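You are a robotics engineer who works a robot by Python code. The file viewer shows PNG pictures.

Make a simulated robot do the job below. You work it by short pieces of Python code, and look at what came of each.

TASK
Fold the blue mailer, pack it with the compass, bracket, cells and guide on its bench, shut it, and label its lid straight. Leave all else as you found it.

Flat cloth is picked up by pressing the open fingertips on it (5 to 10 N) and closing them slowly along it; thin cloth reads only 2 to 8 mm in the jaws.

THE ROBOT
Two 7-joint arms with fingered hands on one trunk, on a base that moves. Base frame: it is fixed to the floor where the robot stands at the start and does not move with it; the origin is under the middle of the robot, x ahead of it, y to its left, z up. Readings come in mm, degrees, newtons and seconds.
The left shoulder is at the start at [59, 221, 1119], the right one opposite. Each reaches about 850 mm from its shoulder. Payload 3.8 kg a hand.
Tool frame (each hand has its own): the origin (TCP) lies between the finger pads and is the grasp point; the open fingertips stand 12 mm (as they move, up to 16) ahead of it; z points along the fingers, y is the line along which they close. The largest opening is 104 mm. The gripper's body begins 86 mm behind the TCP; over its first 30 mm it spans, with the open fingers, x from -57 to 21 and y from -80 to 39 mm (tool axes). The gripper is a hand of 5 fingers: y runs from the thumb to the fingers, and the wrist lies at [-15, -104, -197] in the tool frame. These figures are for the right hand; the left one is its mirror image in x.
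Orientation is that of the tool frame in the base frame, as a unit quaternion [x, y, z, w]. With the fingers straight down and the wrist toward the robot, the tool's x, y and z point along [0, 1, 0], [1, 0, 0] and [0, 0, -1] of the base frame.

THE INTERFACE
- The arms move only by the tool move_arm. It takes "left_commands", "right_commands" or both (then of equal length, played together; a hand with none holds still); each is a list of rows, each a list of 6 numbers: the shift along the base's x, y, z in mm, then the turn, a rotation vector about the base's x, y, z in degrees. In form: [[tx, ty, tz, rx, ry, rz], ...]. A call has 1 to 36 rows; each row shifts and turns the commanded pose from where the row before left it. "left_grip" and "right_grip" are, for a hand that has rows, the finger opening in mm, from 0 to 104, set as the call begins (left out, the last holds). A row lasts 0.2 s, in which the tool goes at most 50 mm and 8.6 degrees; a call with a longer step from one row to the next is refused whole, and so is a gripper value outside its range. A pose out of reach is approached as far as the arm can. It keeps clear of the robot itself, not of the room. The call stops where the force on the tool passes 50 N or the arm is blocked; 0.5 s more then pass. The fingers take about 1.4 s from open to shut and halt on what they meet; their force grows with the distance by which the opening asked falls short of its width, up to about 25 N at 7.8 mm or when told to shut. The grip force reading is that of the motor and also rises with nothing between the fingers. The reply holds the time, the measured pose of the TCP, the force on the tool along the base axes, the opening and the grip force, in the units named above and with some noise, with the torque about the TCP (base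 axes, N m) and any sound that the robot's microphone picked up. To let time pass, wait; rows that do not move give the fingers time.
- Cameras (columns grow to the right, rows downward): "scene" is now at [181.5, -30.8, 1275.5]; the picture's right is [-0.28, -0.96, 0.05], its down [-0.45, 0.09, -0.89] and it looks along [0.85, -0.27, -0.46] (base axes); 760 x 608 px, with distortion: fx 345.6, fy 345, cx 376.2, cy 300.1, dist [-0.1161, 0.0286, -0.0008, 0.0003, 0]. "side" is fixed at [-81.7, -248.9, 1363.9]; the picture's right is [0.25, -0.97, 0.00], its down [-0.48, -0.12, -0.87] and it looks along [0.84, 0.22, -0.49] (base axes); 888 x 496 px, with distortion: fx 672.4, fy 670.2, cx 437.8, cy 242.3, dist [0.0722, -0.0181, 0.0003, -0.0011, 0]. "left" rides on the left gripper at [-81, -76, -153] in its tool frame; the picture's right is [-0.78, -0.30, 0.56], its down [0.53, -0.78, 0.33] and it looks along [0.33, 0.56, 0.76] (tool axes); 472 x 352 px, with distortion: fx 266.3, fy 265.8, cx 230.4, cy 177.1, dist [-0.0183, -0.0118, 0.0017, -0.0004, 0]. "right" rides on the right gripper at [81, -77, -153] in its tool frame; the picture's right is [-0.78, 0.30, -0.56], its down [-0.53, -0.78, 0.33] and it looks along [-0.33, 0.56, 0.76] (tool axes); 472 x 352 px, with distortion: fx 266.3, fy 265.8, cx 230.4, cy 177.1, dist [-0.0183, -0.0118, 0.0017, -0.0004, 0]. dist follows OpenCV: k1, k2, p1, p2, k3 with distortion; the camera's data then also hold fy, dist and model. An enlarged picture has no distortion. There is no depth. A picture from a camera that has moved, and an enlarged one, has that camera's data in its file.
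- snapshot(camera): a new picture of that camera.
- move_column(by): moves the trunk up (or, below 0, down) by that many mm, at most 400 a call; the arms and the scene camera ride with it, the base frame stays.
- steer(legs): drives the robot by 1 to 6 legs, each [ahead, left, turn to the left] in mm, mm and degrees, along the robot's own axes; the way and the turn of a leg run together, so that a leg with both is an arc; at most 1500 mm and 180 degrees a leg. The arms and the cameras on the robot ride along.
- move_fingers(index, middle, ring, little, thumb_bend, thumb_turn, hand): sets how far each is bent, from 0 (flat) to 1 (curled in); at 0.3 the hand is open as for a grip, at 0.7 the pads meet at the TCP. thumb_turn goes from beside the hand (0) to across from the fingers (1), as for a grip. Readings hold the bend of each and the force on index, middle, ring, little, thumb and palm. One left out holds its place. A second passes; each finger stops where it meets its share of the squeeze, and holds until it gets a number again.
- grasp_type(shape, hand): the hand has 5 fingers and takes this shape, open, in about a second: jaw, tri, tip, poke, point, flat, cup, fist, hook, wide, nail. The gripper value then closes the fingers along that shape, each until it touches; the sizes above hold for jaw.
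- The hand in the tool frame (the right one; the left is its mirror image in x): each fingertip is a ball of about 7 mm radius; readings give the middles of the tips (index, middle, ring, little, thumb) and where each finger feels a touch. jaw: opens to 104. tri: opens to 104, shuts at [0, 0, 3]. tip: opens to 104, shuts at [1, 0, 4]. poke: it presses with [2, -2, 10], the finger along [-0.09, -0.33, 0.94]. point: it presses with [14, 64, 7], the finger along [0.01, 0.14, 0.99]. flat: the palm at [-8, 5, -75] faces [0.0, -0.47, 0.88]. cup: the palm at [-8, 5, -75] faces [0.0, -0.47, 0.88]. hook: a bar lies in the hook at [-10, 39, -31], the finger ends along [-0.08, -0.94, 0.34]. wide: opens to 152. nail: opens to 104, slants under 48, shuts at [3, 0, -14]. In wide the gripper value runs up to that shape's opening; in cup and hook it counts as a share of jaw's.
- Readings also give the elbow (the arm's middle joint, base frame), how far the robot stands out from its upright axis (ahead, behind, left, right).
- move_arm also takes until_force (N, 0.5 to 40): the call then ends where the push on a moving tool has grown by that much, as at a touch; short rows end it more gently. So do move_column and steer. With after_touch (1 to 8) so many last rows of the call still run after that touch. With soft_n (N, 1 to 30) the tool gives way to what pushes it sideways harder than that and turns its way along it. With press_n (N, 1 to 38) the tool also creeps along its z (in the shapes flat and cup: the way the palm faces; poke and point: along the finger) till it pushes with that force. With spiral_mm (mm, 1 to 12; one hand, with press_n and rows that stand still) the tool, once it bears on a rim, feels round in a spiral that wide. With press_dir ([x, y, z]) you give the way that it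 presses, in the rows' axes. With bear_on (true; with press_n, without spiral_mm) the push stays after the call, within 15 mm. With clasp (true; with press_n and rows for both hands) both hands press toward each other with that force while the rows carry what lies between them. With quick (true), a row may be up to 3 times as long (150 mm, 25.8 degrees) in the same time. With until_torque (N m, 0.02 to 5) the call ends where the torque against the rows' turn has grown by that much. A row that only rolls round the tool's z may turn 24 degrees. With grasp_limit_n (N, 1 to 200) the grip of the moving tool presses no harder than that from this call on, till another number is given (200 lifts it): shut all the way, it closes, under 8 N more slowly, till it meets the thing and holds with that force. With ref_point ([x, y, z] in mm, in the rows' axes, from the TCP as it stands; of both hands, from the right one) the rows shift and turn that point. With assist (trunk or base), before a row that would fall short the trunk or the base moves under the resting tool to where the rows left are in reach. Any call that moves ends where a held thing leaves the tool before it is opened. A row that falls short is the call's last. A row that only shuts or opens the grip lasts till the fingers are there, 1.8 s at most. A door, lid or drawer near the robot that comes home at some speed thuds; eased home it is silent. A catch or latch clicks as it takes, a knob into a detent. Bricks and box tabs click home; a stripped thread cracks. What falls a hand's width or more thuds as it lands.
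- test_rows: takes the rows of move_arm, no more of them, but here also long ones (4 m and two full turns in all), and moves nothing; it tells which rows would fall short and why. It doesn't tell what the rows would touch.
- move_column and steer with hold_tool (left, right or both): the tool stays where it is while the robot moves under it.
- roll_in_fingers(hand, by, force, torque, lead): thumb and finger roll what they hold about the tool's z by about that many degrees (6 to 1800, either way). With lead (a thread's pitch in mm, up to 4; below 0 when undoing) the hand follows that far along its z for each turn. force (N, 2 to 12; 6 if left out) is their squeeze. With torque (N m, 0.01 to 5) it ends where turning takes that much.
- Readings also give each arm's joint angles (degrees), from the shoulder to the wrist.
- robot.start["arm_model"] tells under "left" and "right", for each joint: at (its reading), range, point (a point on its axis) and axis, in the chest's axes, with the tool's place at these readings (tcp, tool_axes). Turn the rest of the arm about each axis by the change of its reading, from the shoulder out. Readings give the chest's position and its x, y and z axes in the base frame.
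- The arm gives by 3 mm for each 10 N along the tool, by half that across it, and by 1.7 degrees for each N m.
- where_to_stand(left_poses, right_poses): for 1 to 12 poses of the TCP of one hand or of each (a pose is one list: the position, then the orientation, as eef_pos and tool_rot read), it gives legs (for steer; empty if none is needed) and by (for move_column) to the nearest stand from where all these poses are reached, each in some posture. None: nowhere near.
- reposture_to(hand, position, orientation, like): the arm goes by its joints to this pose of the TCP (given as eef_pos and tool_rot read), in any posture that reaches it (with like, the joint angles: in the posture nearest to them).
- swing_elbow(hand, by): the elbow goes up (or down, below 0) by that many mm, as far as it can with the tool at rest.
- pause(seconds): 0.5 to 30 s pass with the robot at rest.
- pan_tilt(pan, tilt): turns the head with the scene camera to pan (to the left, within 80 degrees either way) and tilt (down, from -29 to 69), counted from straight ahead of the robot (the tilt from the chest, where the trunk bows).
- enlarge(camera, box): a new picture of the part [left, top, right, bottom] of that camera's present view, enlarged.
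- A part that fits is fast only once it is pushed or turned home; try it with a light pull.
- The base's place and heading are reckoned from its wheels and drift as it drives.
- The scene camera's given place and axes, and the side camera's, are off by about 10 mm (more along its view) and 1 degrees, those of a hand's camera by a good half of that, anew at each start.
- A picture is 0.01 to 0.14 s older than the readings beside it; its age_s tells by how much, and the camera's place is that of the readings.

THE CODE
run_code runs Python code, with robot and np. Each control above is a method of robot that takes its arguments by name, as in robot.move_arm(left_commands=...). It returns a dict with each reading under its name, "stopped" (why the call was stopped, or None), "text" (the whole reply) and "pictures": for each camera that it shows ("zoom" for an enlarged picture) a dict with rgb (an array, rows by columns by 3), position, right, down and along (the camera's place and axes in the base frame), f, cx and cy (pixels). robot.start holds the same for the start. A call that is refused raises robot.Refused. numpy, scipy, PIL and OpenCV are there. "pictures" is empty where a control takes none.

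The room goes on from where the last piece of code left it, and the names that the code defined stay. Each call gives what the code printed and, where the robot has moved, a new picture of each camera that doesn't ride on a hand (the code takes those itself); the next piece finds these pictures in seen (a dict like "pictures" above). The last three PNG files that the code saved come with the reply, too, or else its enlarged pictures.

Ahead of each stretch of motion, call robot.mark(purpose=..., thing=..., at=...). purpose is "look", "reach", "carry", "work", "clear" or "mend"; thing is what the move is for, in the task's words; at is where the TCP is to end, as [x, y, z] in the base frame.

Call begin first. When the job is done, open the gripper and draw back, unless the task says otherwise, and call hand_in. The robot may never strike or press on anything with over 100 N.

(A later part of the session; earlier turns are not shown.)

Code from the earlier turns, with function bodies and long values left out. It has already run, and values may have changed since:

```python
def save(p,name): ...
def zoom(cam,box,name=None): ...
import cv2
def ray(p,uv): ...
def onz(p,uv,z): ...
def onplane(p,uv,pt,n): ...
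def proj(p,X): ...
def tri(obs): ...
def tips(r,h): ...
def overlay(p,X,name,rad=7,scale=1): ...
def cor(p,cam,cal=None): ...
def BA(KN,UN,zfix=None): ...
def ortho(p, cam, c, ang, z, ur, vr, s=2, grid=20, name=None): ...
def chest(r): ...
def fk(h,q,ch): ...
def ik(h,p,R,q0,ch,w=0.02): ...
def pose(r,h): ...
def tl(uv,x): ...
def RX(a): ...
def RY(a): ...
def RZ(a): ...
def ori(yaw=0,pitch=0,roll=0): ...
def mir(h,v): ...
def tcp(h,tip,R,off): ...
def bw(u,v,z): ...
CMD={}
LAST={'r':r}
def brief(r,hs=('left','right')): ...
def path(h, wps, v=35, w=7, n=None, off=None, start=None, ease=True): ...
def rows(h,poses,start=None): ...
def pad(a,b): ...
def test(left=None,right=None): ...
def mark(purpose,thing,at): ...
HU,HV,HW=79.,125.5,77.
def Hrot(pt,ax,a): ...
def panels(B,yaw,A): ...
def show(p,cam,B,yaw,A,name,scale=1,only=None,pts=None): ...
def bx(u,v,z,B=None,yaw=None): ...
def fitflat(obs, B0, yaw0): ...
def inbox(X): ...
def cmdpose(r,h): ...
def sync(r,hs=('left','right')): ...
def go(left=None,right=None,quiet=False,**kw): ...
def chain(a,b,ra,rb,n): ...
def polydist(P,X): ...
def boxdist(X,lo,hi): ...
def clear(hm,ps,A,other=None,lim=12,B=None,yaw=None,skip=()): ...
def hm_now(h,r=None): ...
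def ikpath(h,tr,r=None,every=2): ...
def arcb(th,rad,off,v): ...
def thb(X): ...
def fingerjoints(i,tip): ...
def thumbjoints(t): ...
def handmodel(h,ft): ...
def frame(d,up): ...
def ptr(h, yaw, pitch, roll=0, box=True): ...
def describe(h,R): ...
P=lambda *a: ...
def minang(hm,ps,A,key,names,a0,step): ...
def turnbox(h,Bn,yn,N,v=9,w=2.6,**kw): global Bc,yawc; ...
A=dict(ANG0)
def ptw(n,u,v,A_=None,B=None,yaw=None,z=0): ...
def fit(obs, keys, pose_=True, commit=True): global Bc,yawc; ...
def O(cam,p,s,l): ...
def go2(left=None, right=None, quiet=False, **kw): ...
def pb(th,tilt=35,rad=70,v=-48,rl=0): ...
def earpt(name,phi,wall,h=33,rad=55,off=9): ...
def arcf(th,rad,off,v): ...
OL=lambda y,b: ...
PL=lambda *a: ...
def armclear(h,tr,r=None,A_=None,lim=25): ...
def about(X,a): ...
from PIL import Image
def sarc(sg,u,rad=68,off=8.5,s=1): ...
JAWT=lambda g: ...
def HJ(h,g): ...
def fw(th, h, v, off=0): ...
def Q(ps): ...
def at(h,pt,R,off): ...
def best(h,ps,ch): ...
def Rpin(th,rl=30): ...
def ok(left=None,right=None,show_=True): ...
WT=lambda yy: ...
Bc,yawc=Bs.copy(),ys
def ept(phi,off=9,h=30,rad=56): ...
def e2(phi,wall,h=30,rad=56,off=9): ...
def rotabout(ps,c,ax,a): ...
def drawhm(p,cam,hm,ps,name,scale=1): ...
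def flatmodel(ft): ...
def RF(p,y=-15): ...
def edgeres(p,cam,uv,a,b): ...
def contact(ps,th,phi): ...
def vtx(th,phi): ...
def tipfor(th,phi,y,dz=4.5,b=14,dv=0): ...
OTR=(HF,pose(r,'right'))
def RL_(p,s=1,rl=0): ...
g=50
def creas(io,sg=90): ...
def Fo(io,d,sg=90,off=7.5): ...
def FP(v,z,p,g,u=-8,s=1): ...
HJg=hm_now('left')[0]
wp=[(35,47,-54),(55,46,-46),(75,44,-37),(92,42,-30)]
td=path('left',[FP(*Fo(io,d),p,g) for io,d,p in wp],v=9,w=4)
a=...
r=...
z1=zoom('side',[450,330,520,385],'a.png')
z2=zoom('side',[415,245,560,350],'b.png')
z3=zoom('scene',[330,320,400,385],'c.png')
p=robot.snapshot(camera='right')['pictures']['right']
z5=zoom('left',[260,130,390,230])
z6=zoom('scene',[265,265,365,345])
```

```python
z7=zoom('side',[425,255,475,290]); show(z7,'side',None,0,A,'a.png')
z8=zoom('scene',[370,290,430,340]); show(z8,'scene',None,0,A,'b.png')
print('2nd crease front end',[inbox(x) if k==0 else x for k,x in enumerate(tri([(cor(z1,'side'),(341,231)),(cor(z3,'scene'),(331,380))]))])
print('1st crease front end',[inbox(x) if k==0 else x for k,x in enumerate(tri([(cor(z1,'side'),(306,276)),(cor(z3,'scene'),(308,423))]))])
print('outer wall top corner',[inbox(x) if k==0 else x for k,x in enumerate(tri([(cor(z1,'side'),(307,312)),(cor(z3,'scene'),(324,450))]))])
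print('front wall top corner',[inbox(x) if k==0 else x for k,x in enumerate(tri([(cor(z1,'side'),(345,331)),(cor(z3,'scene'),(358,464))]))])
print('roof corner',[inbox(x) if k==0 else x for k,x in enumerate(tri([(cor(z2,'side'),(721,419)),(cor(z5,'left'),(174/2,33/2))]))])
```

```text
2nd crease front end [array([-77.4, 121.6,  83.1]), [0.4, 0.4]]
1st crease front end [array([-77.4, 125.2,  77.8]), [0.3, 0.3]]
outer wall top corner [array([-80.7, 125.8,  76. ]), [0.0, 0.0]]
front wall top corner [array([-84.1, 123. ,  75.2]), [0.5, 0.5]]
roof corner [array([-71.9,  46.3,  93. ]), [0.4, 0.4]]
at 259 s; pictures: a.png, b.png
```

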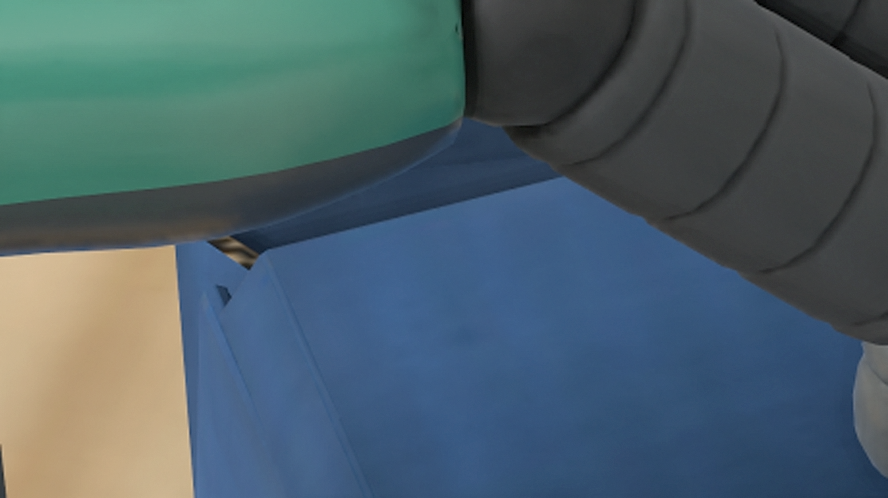

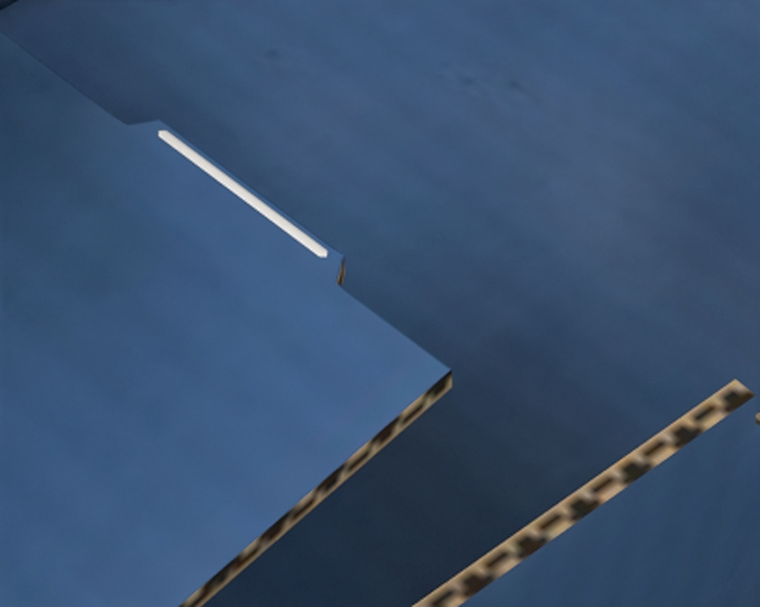

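```python
A.update(il=83,back=74.5); CMD['left']=pose(r,'left')
FO2=np.array([0,32,3.3]); c0=inbox(CMD['left'][0]+CMD['left'][1]@FO2); print(c0)
ta=path('left',[FP(82,101,-30,g),FP(93,102,-31,g),FP(104,100,-32,g)],v=6,w=3)
if ok(left=ta):
    mark('mend','blue mailer',ta[-1][0]); r=go2(left=ta); print(inbox(tips(r,'left')))
    A.update(sl=76,il=90,ebl=85,efl=88)
    show(zoom('side',[380,200,620,420]),'side',Bc,yawc,A,'a.png',only=['sl','il','front','back']); show(zoom('scene',[250,250,450,410]),'scene',Bc,yawc,A,'b.png',only=['sl','il','front','back'])
```

```text
[-9.5 80.5 95.6]
7 rows: every row is in reach
left off by [ 1.5 -1.7 -4.5]
t 260.6 stopped: None
  left [467.6, -115.1, 946.6] F [0.7, -1.3, 8.0] M [-0.19, -0.22, -0.02] gap 50.9 gf 0.1 ff [0.0, 8.2, 0.0, 0.1, 0.0, 0.0] elb [192. 247. 880.]
  right [551.6, -330.8, 873.7] F [-0.6, 0.2, 14.5] M [0.07, 0.59, 0.07] gap 0.0 gf 0.1 ff [0.0, 0.3, 0.0, 0.0, 12.6, 0.0] elb [ 152. -577. 1145.]
  extra {'left_touch': [None, [11.4, 31.2, 12.4], None, None, None], 'right_still pressing with': 13, 'right_touch': [None, None, None, None, [13.4, -19.7, -80.7]], "left joints allow a turn about the tool's z of": [190.0, -90.0]}
[[-13.2 101.5  96.1]
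 [  4.3 101.4  97.3]
 [ 20.3 104.1  99.8]
 [ 34.7 107.5 111.6]
 [ -7.7 157.6  62.9]]
at 261 s; pictures: scene, side, a.png, b.png
```

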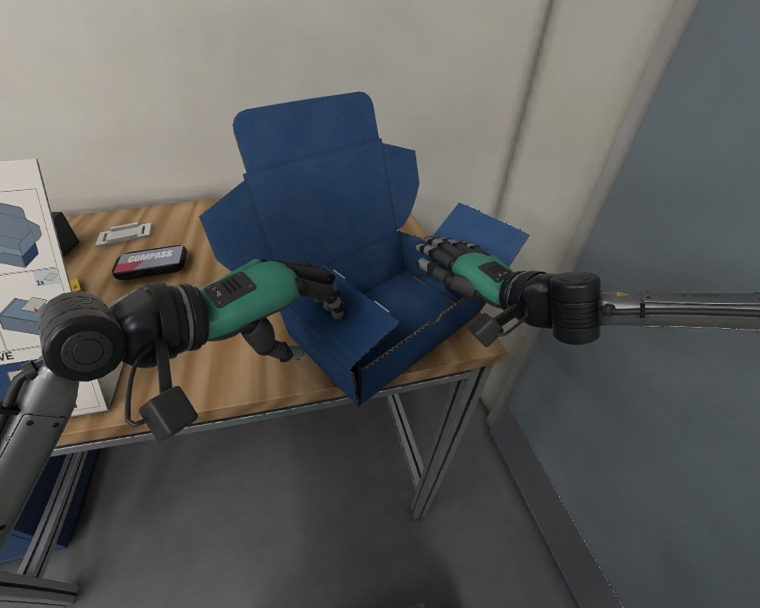

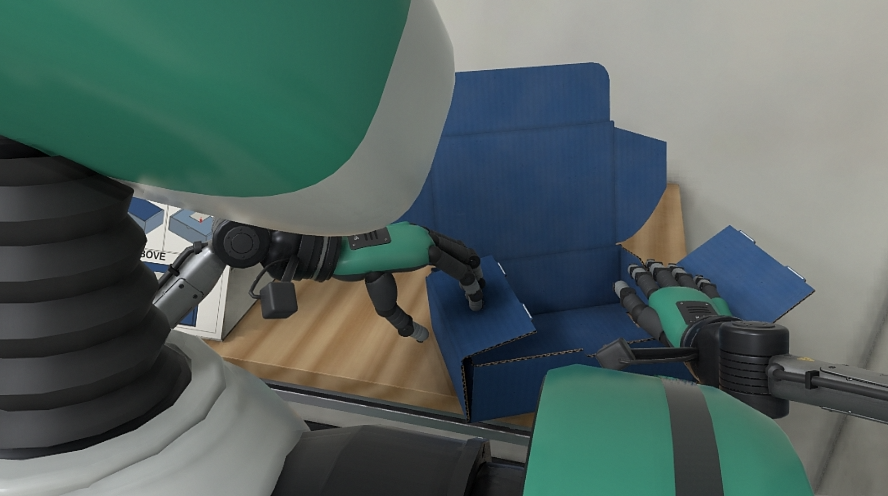

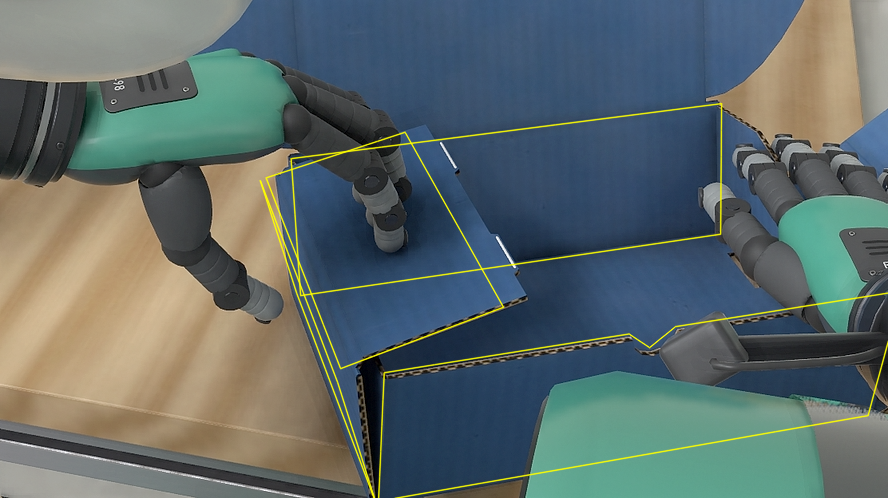

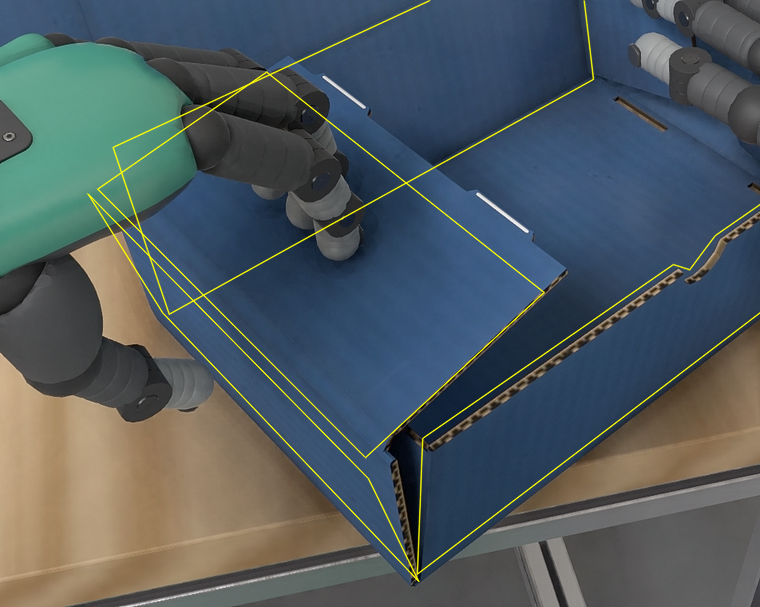

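```python
import inspect
S={}
for c in ['scene','side','left','right']:
    S[c]=robot.snapshot(camera=c)['pictures'][c]
def big(p,s): 
    im=cv2.resize(p['rgb'],None,fx=s,fy=s,interpolation=cv2.INTER_CUBIC); return np.clip((im/255.)**0.8*255,0,255).astype('u1')
Image.fromarray(big(S['scene'],1.6)).save('a.png')
Image.fromarray(big(S['side'],1.5)).save('b.png')
Image.fromarray(np.hstack([big(S['left'],1.7),big(S['right'],1.7)])).save('c.png')
brief(LAST['r'])
print(inbox(tips(LAST['r'],'left'))); print(inbox(tips(LAST['r'],'right')))
```

```text
t 260.6 stopped: None
  left [467.6, -115.1, 946.6] F [0.7, -1.3, 8.0] M [-0.19, -0.22, -0.02] gap 50.9 gf 0.1 ff [0.0, 8.2, 0.0, 0.1, 0.0, 0.0] elb [192. 247. 880.]
  right [551.6, -330.8, 873.7] F [-0.6, 0.2, 14.5] M [0.07, 0.59, 0.07] gap 0.0 gf 0.1 ff [0.0, 0.3, 0.0, 0.0, 12.6, 0.0] elb [ 152. -577. 1145.]
  extra {'left_touch': [None, [11.4, 31.2, 12.4], None, None, None], 'right_still pressing with': 13, 'right_touch': [None, None, None, None, [13.4, -19.7, -80.7]], "left joints allow a turn about the tool's z of": [190.0, -90.0]}
[[-13.2 101.5  96.1]
 [  4.3 101.4  97.3]
 [ 20.3 104.1  99.8]
 [ 34.7 107.5 111.6]
 [ -7.7 157.6  62.9]]
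[[  43.8 -107.6   73.9]
 [  47.6 -131.8   73.1]
 [  33.2 -152.1   75. ]
 [   3.5 -164.8   74.4]
 [   6.4  -72.1   77.4]]
at 261 s; pictures: a.png, b.png, c.png
```

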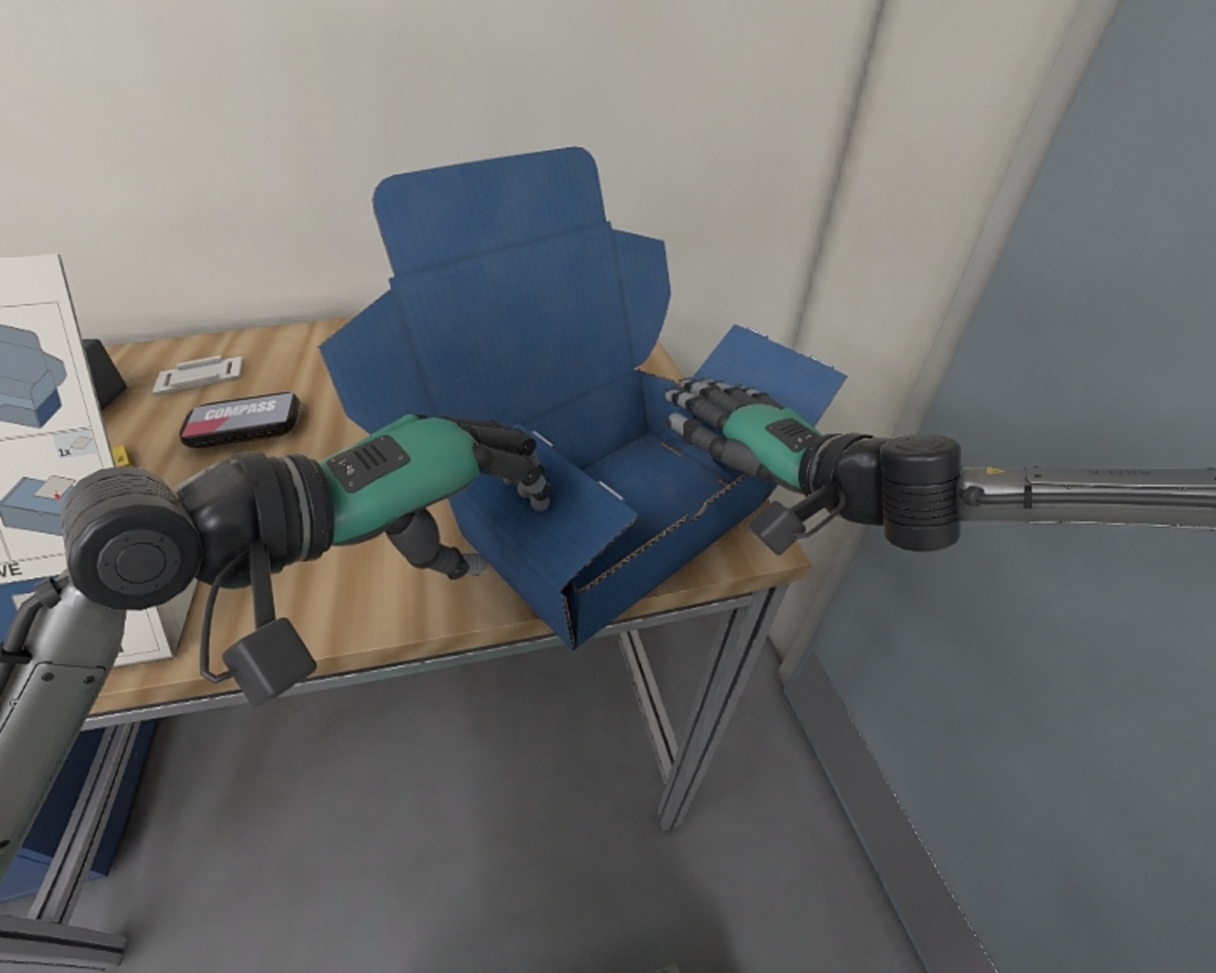

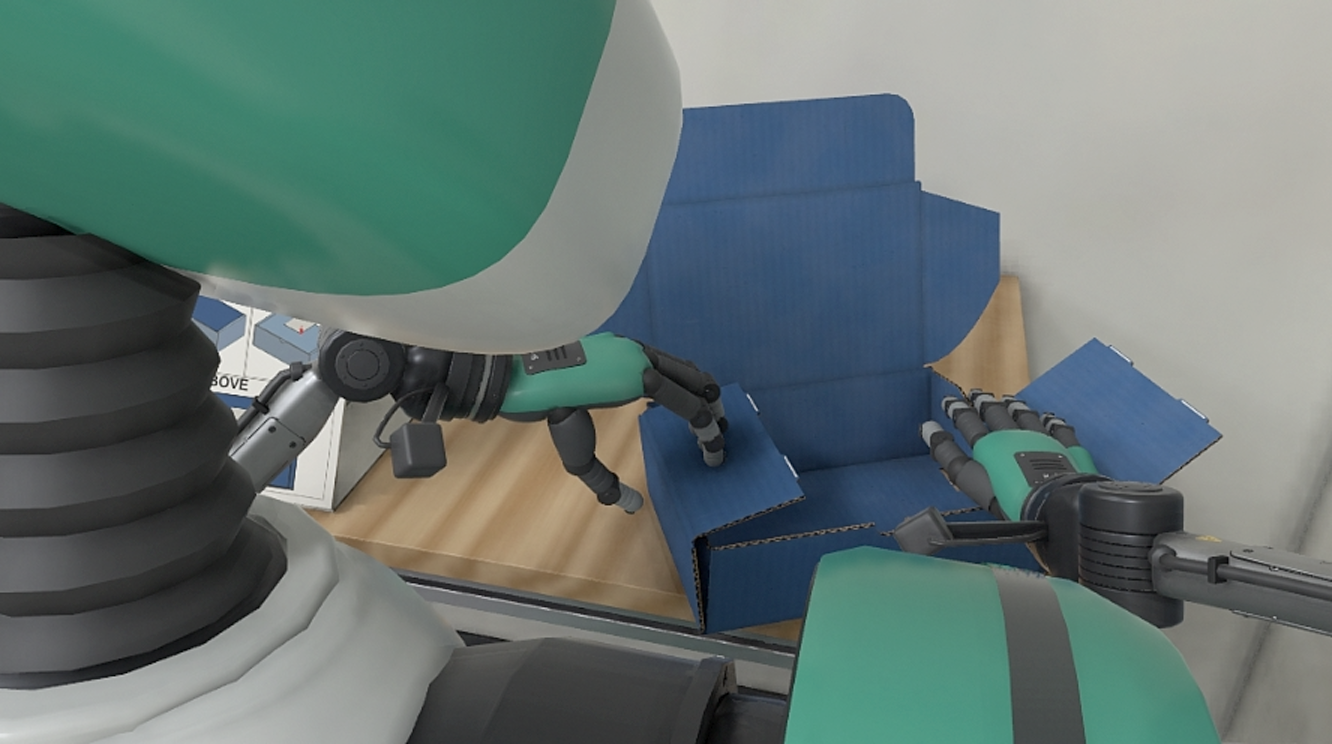

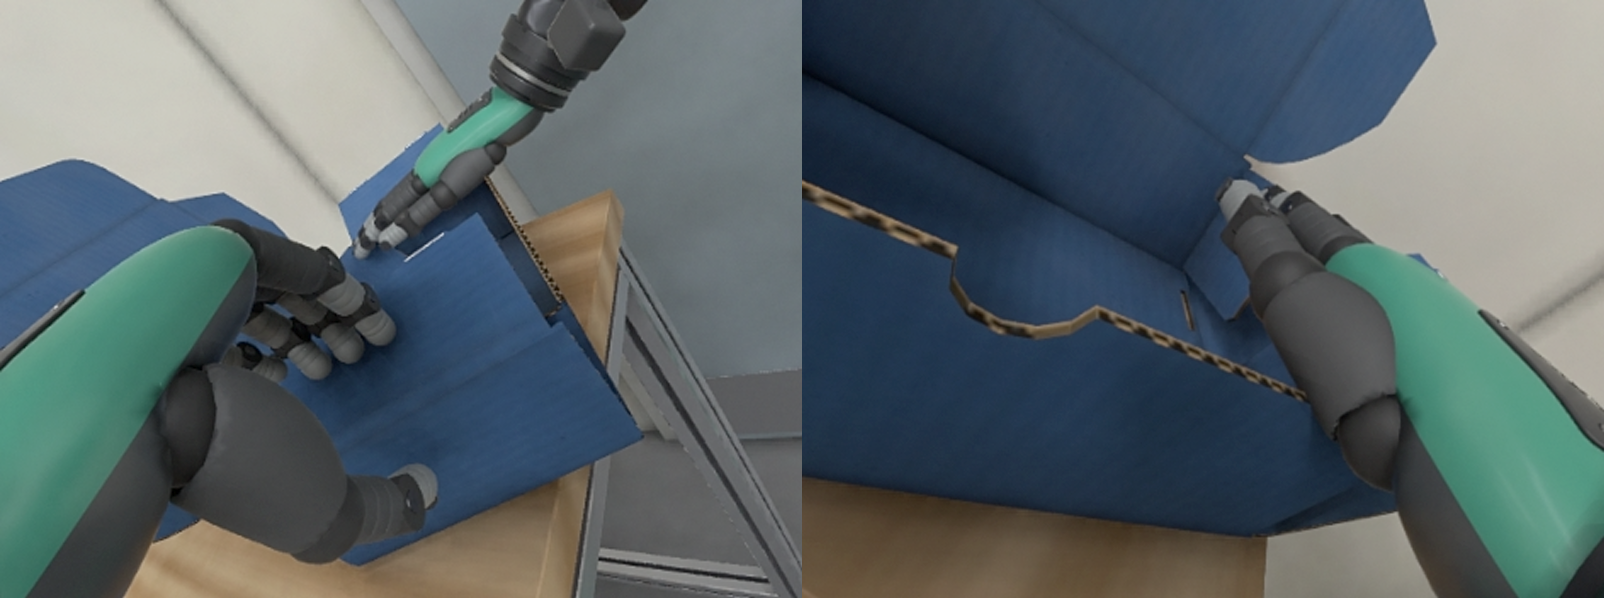

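```python
z1=zoom('scene',[250,215,450,415],'a.png')
z2=zoom('side',[380,220,620,440],'b.png')
print(z1['rgb'].shape,z2['rgb'].shape)
from scipy.optimize import brentq
def roof(sg,ve,ze):
    def f(io):
        a=np.radians(sg+io); c=creas(io,sg); n=np.array([np.sin(a),-np.cos(a)])
        return (np.array([ve,ze])-c)@n+1.5
    io=brentq(f,20,130); a=np.radians(sg+io); c=creas(io,sg); s=(np.array([ve,ze])-c)@[np.cos(a),np.sin(a)]
    return io,s
for sg in (86,83,80,77,74,70,66):
    ve=122.5+ (90-sg)*0.22
    try:
        io,s=roof(sg,ve,81)
    except Exception as e: print(sg,e); continue
    a=np.radians(sg+io); t=np.array([np.cos(a),np.sin(a)]); n=np.array([np.sin(a),-np.cos(a)]); c=creas(io,sg); H=np.array([HV,-1.5]); V=np.array([ve,81])
    out=[]
    for d in (15,25,40):
        # finger force -n*1 + (-t)*ft ; vertex N*n + mu*N*t ; wall is a two-force link
        mu=.4; cr=lambda a,b:a[0]*b[1]-a[1]*b[0]; P=c+d*t+1.5*n; w=(c-H)/np.linalg.norm(c-H)
        M=np.array([[ -t[0],n[0]+mu*t[0],w[0]],[-t[1],n[1]+mu*t[1],w[1]],[cr(P-c,-t),cr(V-c,n+mu*t),0]]); b=np.array([n[0],n[1],cr(P-c,n)])
        x=np.linalg.solve(M,b); out.append((d,round(x[0],2),round(x[1],2),np.round(Fo(io,d,sg),1)))
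    print(sg,'abs',round(sg+io),'s',round(s,1),out)
```

```text
(607, 760, 3) (498, 888, 3)
86 abs 161 s 3.6 [(15, np.float64(0.59), np.float64(3.32), array([115.6,  93.2])), (25, np.float64(0.77), np.float64(5.61), array([106.1,  96.5])), (40, np.float64(1.05), np.float64(9.05), array([ 91.9, 101.3]))]
83 abs 166 s 7.1 [(15, np.float64(0.59), np.float64(1.84), array([118.5,  91.6])), (25, np.float64(0.88), np.float64(3.09), array([108.8,  94. ])), (40, np.float64(1.3), np.float64(4.97), array([94.2, 97.6]))]
80 abs 168 s 10.6 [(15, np.float64(0.49), np.float64(1.28), array([122.3,  90.7])), (25, np.float64(0.75), np.float64(2.14), array([112.5,  92.9])), (40, np.float64(1.14), np.float64(3.43), array([97.8, 96.1]))]
77 abs 168 s 14.1 [(15, np.float64(0.39), np.float64(0.98), array([126.4,  90. ])), (25, np.float64(0.63), np.float64(1.64), array([116.6,  92.1])), (40, np.float64(0.98), np.float64(2.62), array([101.9,  95.3]))]
74 abs 167 s 17.6 [(15, np.float64(0.32), np.float64(0.8), array([130.6,  89.2])), (25, np.float64(0.53), np.float64(1.33), array([120.8,  91.4])), (40, np.float64(0.85), np.float64(2.12), array([106.2,  94.7]))]
70 abs 166 s 22.4 [(15, np.float64(0.24), np.float64(0.64), array([136.2,  88. ])), (25, np.float64(0.43), np.float64(1.06), array([126.5,  90.4])), (40, np.float64(0.71), np.float64(1.7), array([111.9,  94. ]))]
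66 abs 164 s 27.1 [(15, np.float64(0.17), np.float64(0.53), array([141.8,  86.4])), (25, np.float64(0.34), np.float64(0.89), array([132.2,  89.1])), (40, np.float64(0.6), np.float64(1.41), array([117.7,  93.1]))]
at 261 s; pictures: a.png, b.png
```

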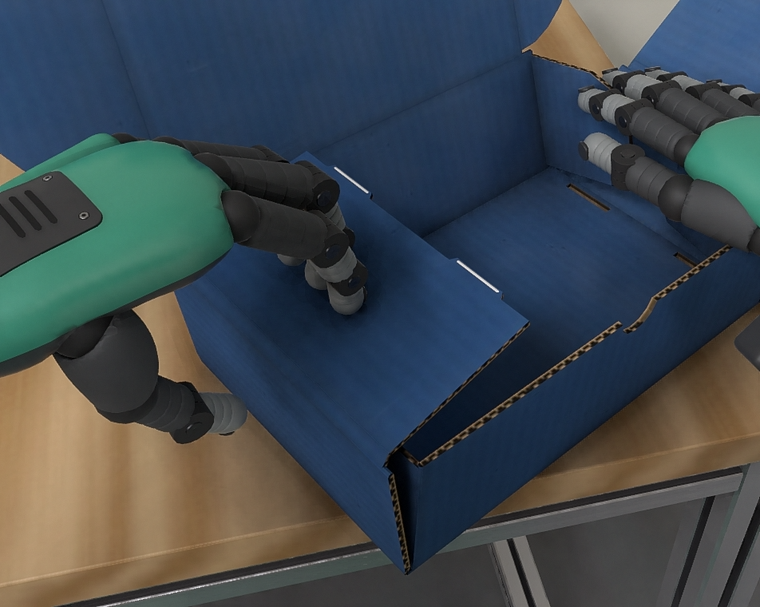

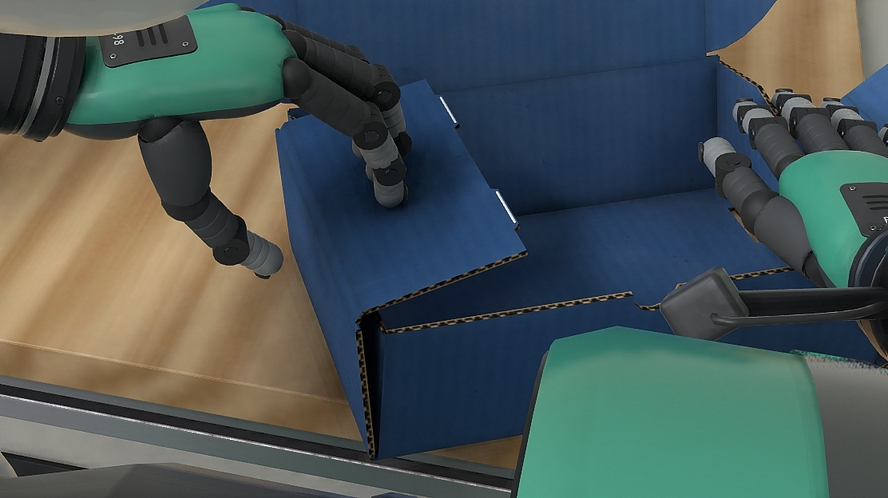

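```python
r=LAST['r']; sync(r,('left',))
p0,R0_=CMD['left']
ev=RZ(yawc)@np.array([0,1,0.]); eu=RZ(yawc)@np.array([1,0,0.]); ez=np.array([0,0,1.])
ps=[(p0+ev*1.6*k-ez*0.4*k,R0_) for k in range(1,15)]
print(clear(hm_now('left')[0],ps[-1],{**A,'sl':75,'il':92},other=hm_now('right'),lim=25))
if ok(left=ps):
    mark('mend','mailer left inner wall',ps[-1][0])
    r=go(left=ps,press_n=12,press_dir=[0,0,-1])
    print(inbox(tips(r,'left'))); print(inbox(tips(r,'right')))
z1=zoom('scene',[190,80,550,420],'a.png')
z2=zoom('side',[380,200,720,440],'b.png')
```

```text
efl:indexD14 ebl:ringD8 sl:indexD18 il:indexD-4
14 rows: every row is in reach
t 264.0 stopped: None
  left [455.8, -95.0, 943.3] F [0.0, -2.0, 11.0] M [-0.25, -0.28, -0.05] gap 49.7 gf 0.0 ff [0.1, 10.8, 0.0, 0.0, 0.0, 0.1] elb [172. 263. 877.]
  right [551.4, -330.8, 873.8] F [0.2, -1.6, 13.4] M [0.08, 0.62, 0.07] gap 0.0 gf 0.0 ff [0.0, 0.1, 0.0, 0.0, 13.0, 0.1] elb [ 152. -577. 1145.]
  extra {'left_touch': [None, [10.4, 29.3, 11.2], None, None, None], 'right_still pressing with': 13, 'right_touch': [None, None, None, None, [13.7, -20.0, -81.5]], "left joints allow a turn about the tool's z of": [190.0, -90.0]}
[[-14.4 124.9  93. ]
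 [  2.3 127.8  93.9]
 [ 19.1 127.5  96.8]
 [ 33.6 131.  108.6]
 [ -8.7 180.7  59.3]]
[[  43.4 -107.7   74.2]
 [  47.1 -131.9   73.4]
 [  32.7 -152.2   75.3]
 [   3.  -164.8   74.6]
 [   5.6  -72.6   79.2]]
at 264 s; pictures: scene, side, a.png, b.png
```

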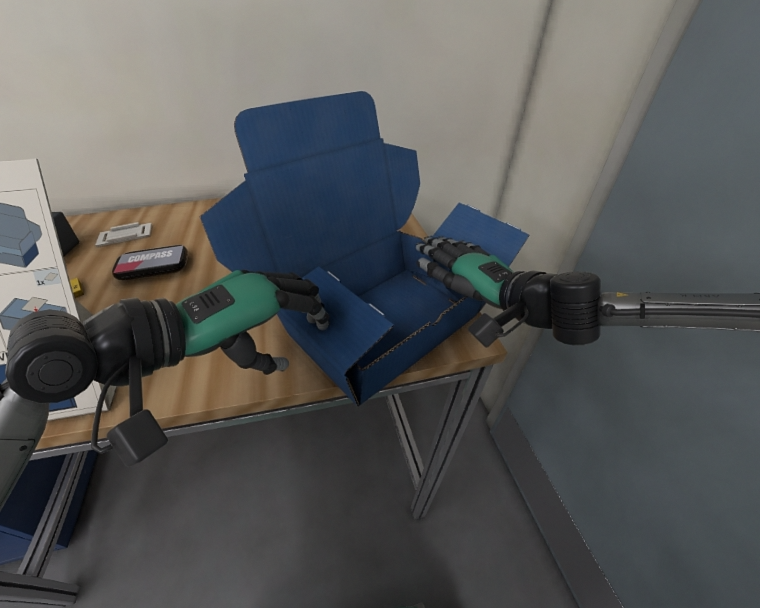

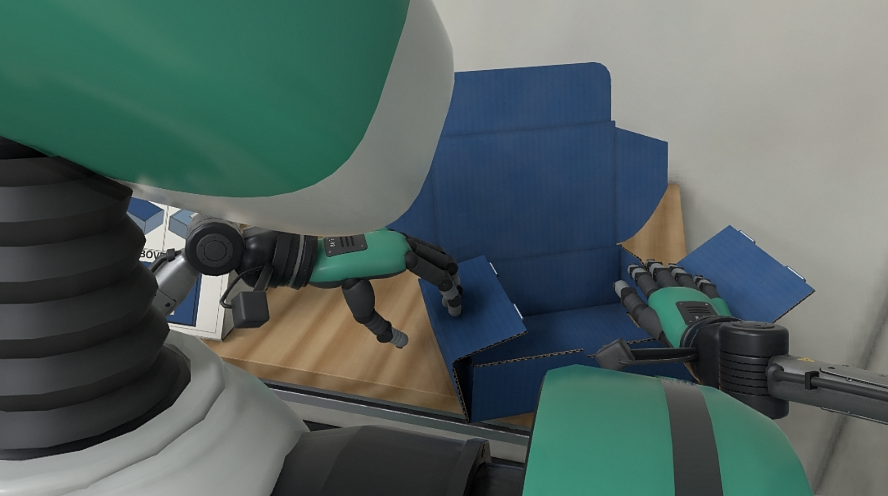

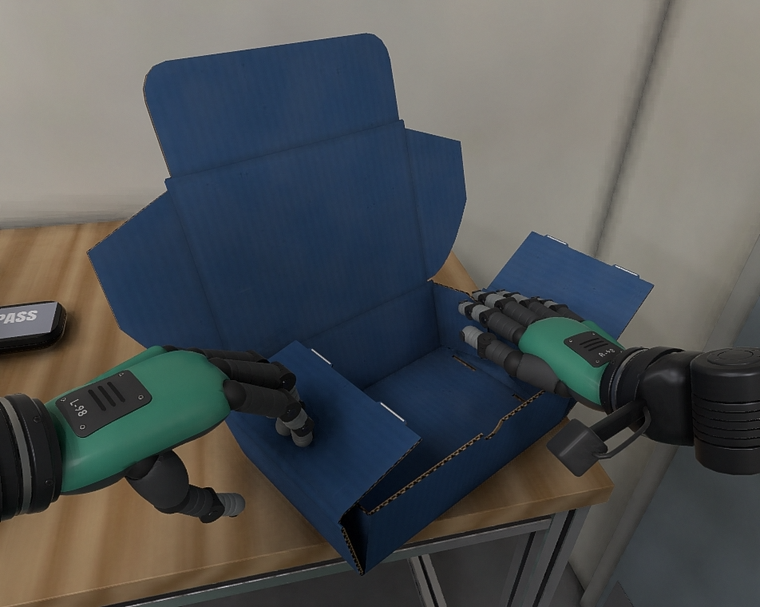

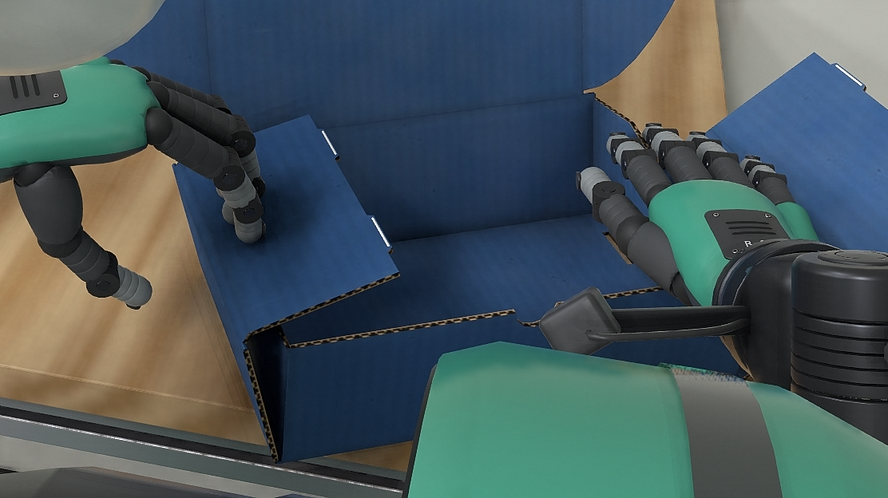

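```python
obs=O('side',z2,1,[(398,272,'il',-74,284),(308,114,'il',74,284),(245,345,'sl',-80,203),(274,460,'sl',-80,125.5),(287,346,'front',-156,122.5),(514,313,'front',-156,11),(588,93,'back',156,-122.5),(176,165,'sl',80,203)])
obs+=O('scene',z1,1,[(421,436,'il',-74,284),(299,341,'il',74,284),(340,524,'sl',-80,203),(362,574,'sl',-80,125.5),(366,514,'front',-156,122.5),(431,281,'back',156,-122.5),(167,179,'lid',309.5,114.5),(404,121,'lid',309.5,-114.5)])
fit(obs,['sl','il','front','back','lid'],commit=True)
show(z1,'scene',Bc,yawc,A,'a.png',1.5,pts=np.r_[tips(r,'left'),tips(r,'right')])
show(z2,'side',Bc,yawc,A,'b.png',1.5,pts=np.r_[tips(r,'left'),tips(r,'right')])
pl=robot.snapshot(camera='left')['pictures']['left']
show(pl,'left',Bc,yawc,A,'c.png',2.5,only=['sl','il','ebl','back','wl'])
print(inbox(tips(r,'left')))
```

```text
fit [ 535.1 -226.3  863.3] 27.4 {'sl': np.float64(78.4), 'il': np.float64(85.5), 'front': np.float64(84.4), 'back': np.float64(69.8), 'lid': np.float64(4.3)} res [-0.1  1.   0.5  0.2  0.7  0.8  1.   0.9 -0.8  0.6 -0.9 -0.2  1.7 -0.2  0.5 -1.6 -0.3  1.5 -2.4 -1.6  0.9 -0.3 -0.9 -0.4  0.7 -0.2 -0.6 -0.8 -0.2
  1.4  0.2  1. ]
[[-15.7 123.8  93. ]
 [  1.  126.7  93.9]
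 [ 17.8 126.6  96.8]
 [ 32.2 130.1 108.6]
 [-10.4 179.6  59.3]]
at 264 s; pictures: a.png, b.png, c.png
```

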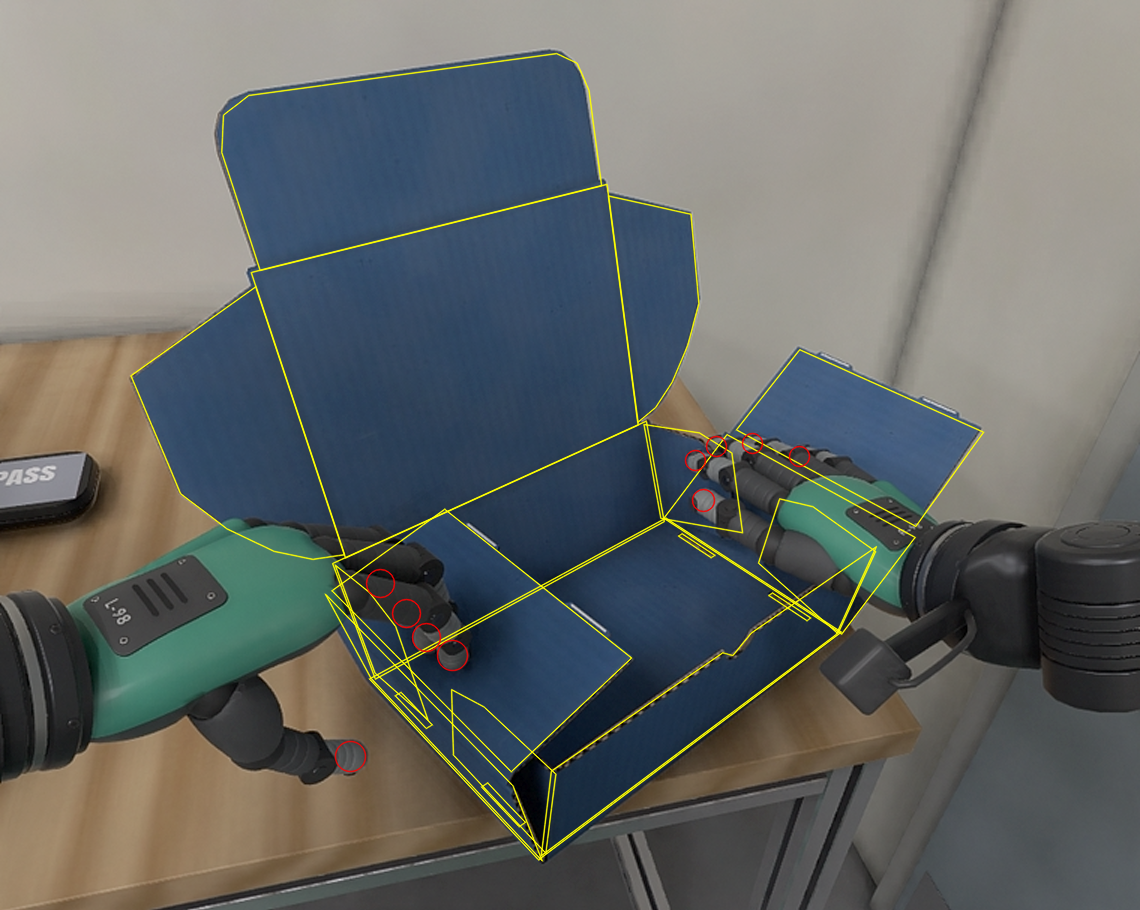

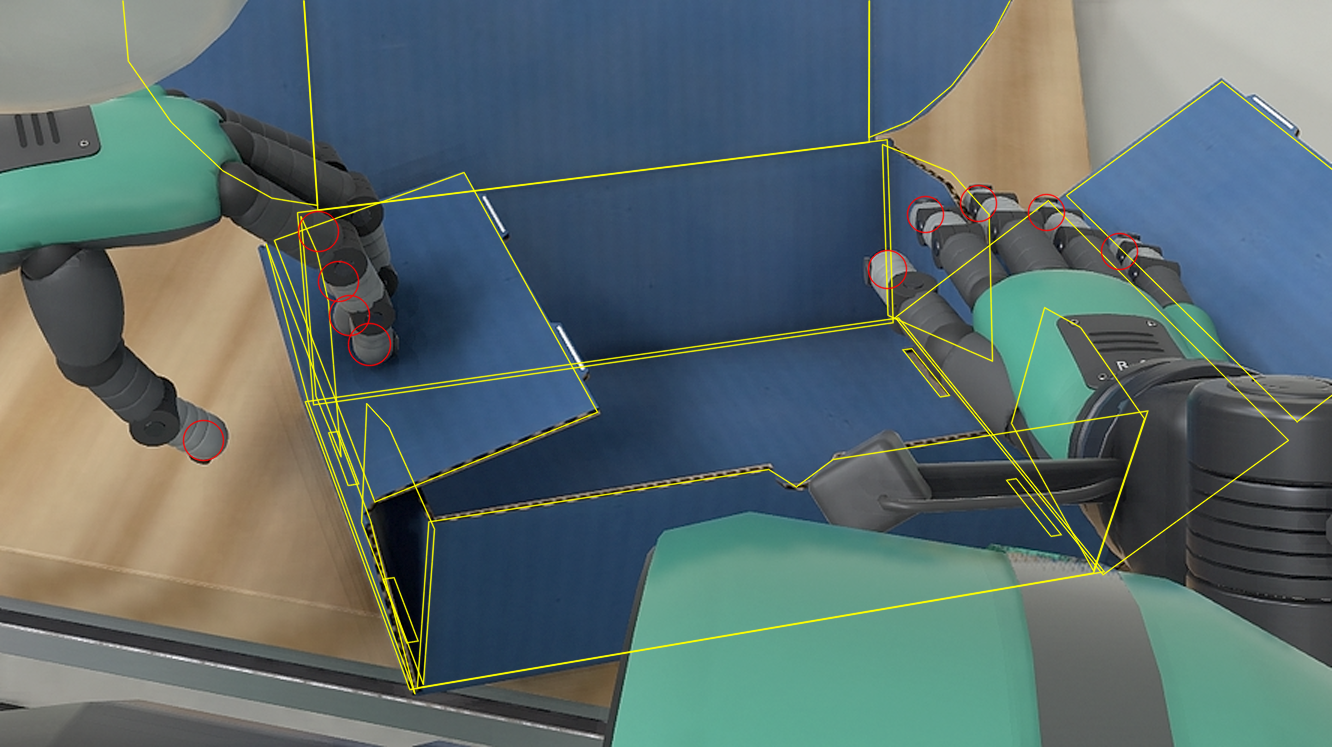

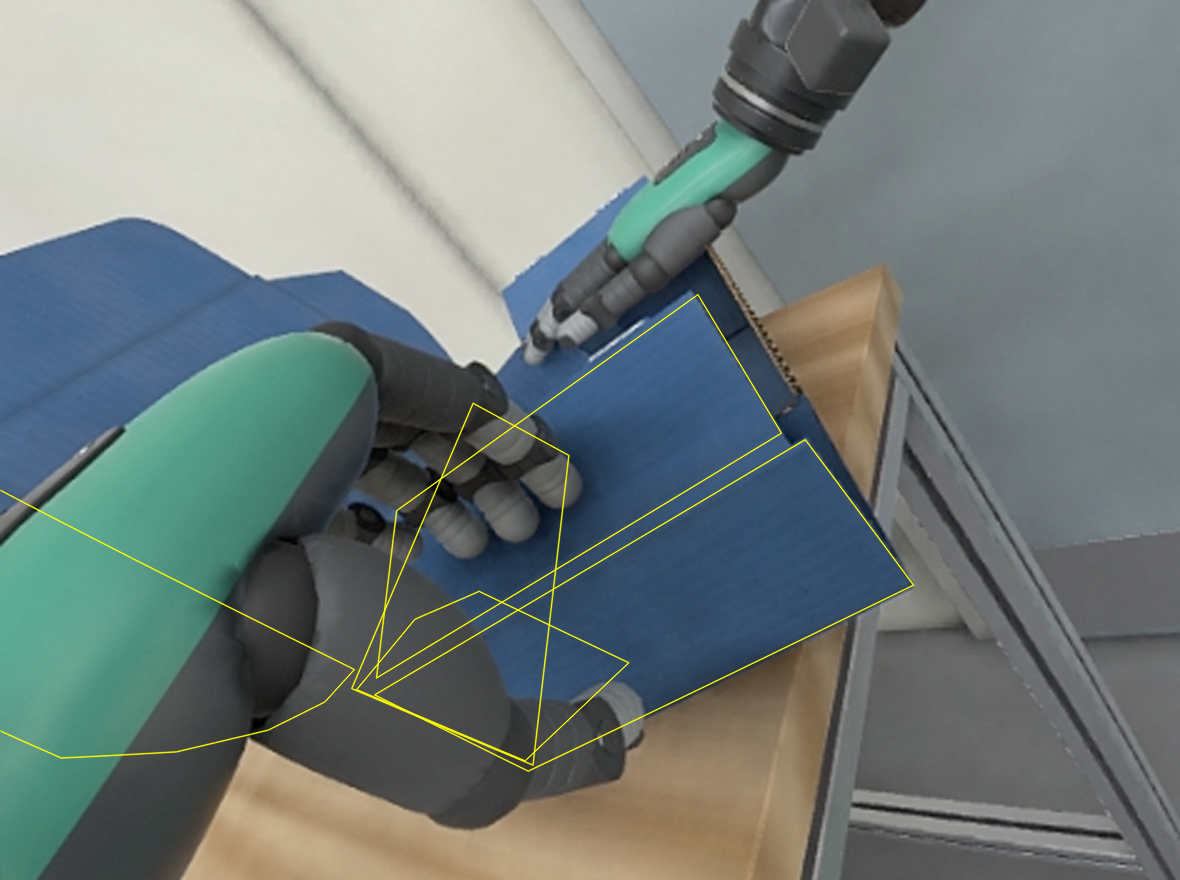

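```python
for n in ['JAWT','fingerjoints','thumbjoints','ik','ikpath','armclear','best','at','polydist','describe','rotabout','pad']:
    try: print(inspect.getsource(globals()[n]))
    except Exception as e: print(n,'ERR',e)
r=LAST['r']
print({k:r[k] for k in r if 'joint' in k or 'bend' in k or 'chest' in k})
print(describe(pose(r,'right')[1]) if True else '')
```

```text
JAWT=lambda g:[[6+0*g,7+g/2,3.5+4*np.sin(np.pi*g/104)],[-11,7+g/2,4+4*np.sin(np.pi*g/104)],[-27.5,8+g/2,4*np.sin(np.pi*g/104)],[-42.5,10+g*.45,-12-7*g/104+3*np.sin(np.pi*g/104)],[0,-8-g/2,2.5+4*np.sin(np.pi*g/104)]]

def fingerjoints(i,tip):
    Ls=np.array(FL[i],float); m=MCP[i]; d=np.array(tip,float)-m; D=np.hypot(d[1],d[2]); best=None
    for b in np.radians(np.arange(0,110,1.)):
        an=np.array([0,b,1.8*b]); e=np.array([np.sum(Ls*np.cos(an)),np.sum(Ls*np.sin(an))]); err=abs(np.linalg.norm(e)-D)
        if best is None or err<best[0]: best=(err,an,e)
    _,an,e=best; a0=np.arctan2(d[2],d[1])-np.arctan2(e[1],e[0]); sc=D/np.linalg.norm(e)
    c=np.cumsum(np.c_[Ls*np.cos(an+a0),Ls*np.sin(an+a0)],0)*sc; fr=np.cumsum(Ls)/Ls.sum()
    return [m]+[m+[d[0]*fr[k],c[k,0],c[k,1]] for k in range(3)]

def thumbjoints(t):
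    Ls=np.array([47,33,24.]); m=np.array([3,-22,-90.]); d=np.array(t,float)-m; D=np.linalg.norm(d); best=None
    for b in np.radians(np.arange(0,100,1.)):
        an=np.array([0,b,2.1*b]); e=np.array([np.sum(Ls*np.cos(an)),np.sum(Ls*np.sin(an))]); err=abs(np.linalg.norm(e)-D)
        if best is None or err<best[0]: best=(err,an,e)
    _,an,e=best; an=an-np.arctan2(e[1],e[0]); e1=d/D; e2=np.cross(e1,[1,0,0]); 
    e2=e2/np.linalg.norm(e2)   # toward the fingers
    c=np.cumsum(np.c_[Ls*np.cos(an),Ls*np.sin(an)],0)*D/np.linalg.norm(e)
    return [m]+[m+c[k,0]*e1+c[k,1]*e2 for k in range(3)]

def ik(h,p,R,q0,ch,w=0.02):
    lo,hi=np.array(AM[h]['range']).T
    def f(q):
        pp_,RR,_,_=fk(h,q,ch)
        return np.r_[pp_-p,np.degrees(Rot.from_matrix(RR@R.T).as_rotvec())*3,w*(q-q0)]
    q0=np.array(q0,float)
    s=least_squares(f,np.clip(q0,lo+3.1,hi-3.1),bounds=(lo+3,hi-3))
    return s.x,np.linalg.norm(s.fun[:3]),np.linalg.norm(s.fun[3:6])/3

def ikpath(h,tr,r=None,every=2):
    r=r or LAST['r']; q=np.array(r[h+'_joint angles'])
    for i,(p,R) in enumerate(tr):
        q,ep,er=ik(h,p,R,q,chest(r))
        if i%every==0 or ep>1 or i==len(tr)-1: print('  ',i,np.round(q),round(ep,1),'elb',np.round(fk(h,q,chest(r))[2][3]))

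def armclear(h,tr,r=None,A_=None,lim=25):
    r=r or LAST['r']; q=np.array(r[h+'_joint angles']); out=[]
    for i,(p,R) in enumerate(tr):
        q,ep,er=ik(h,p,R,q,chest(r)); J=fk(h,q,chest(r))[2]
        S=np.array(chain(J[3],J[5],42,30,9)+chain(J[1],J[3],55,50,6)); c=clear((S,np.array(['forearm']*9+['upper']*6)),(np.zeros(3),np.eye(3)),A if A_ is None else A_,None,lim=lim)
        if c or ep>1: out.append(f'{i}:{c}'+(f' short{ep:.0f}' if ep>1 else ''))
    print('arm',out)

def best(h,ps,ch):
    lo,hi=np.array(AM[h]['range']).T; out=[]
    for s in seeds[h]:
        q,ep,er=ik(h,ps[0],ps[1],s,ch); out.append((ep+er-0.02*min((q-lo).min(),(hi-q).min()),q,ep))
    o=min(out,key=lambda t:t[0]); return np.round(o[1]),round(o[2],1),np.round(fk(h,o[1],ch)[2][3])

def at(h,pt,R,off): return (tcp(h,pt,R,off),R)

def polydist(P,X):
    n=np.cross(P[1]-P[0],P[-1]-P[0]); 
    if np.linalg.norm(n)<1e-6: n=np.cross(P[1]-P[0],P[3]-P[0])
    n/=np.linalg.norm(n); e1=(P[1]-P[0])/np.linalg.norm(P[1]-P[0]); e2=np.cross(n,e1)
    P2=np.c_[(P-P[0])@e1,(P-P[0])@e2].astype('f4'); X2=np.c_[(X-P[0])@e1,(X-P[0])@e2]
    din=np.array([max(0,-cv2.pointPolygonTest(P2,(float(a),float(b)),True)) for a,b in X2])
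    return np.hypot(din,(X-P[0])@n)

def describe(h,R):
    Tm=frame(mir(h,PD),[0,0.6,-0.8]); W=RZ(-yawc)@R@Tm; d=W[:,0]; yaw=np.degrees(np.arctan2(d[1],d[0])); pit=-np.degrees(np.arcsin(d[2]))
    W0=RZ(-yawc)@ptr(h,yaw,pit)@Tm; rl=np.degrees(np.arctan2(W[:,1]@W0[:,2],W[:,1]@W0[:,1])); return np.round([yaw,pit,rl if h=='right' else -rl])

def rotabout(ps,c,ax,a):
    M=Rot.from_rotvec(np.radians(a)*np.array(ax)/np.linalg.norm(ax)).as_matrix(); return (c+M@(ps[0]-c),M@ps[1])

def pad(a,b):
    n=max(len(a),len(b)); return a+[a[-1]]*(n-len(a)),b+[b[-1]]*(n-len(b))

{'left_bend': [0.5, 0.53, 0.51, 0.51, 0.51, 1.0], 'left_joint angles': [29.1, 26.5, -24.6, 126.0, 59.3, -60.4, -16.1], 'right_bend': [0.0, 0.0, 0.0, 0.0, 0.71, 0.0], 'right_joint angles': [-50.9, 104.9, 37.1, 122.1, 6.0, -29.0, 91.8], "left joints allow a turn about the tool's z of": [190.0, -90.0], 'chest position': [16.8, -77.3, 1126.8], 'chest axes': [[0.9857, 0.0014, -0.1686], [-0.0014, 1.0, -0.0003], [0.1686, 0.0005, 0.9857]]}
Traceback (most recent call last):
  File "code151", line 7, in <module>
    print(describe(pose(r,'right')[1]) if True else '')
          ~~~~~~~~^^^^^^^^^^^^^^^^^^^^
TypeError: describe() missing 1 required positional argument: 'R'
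at 264 s; pictures: none, as the robot has not moved
```

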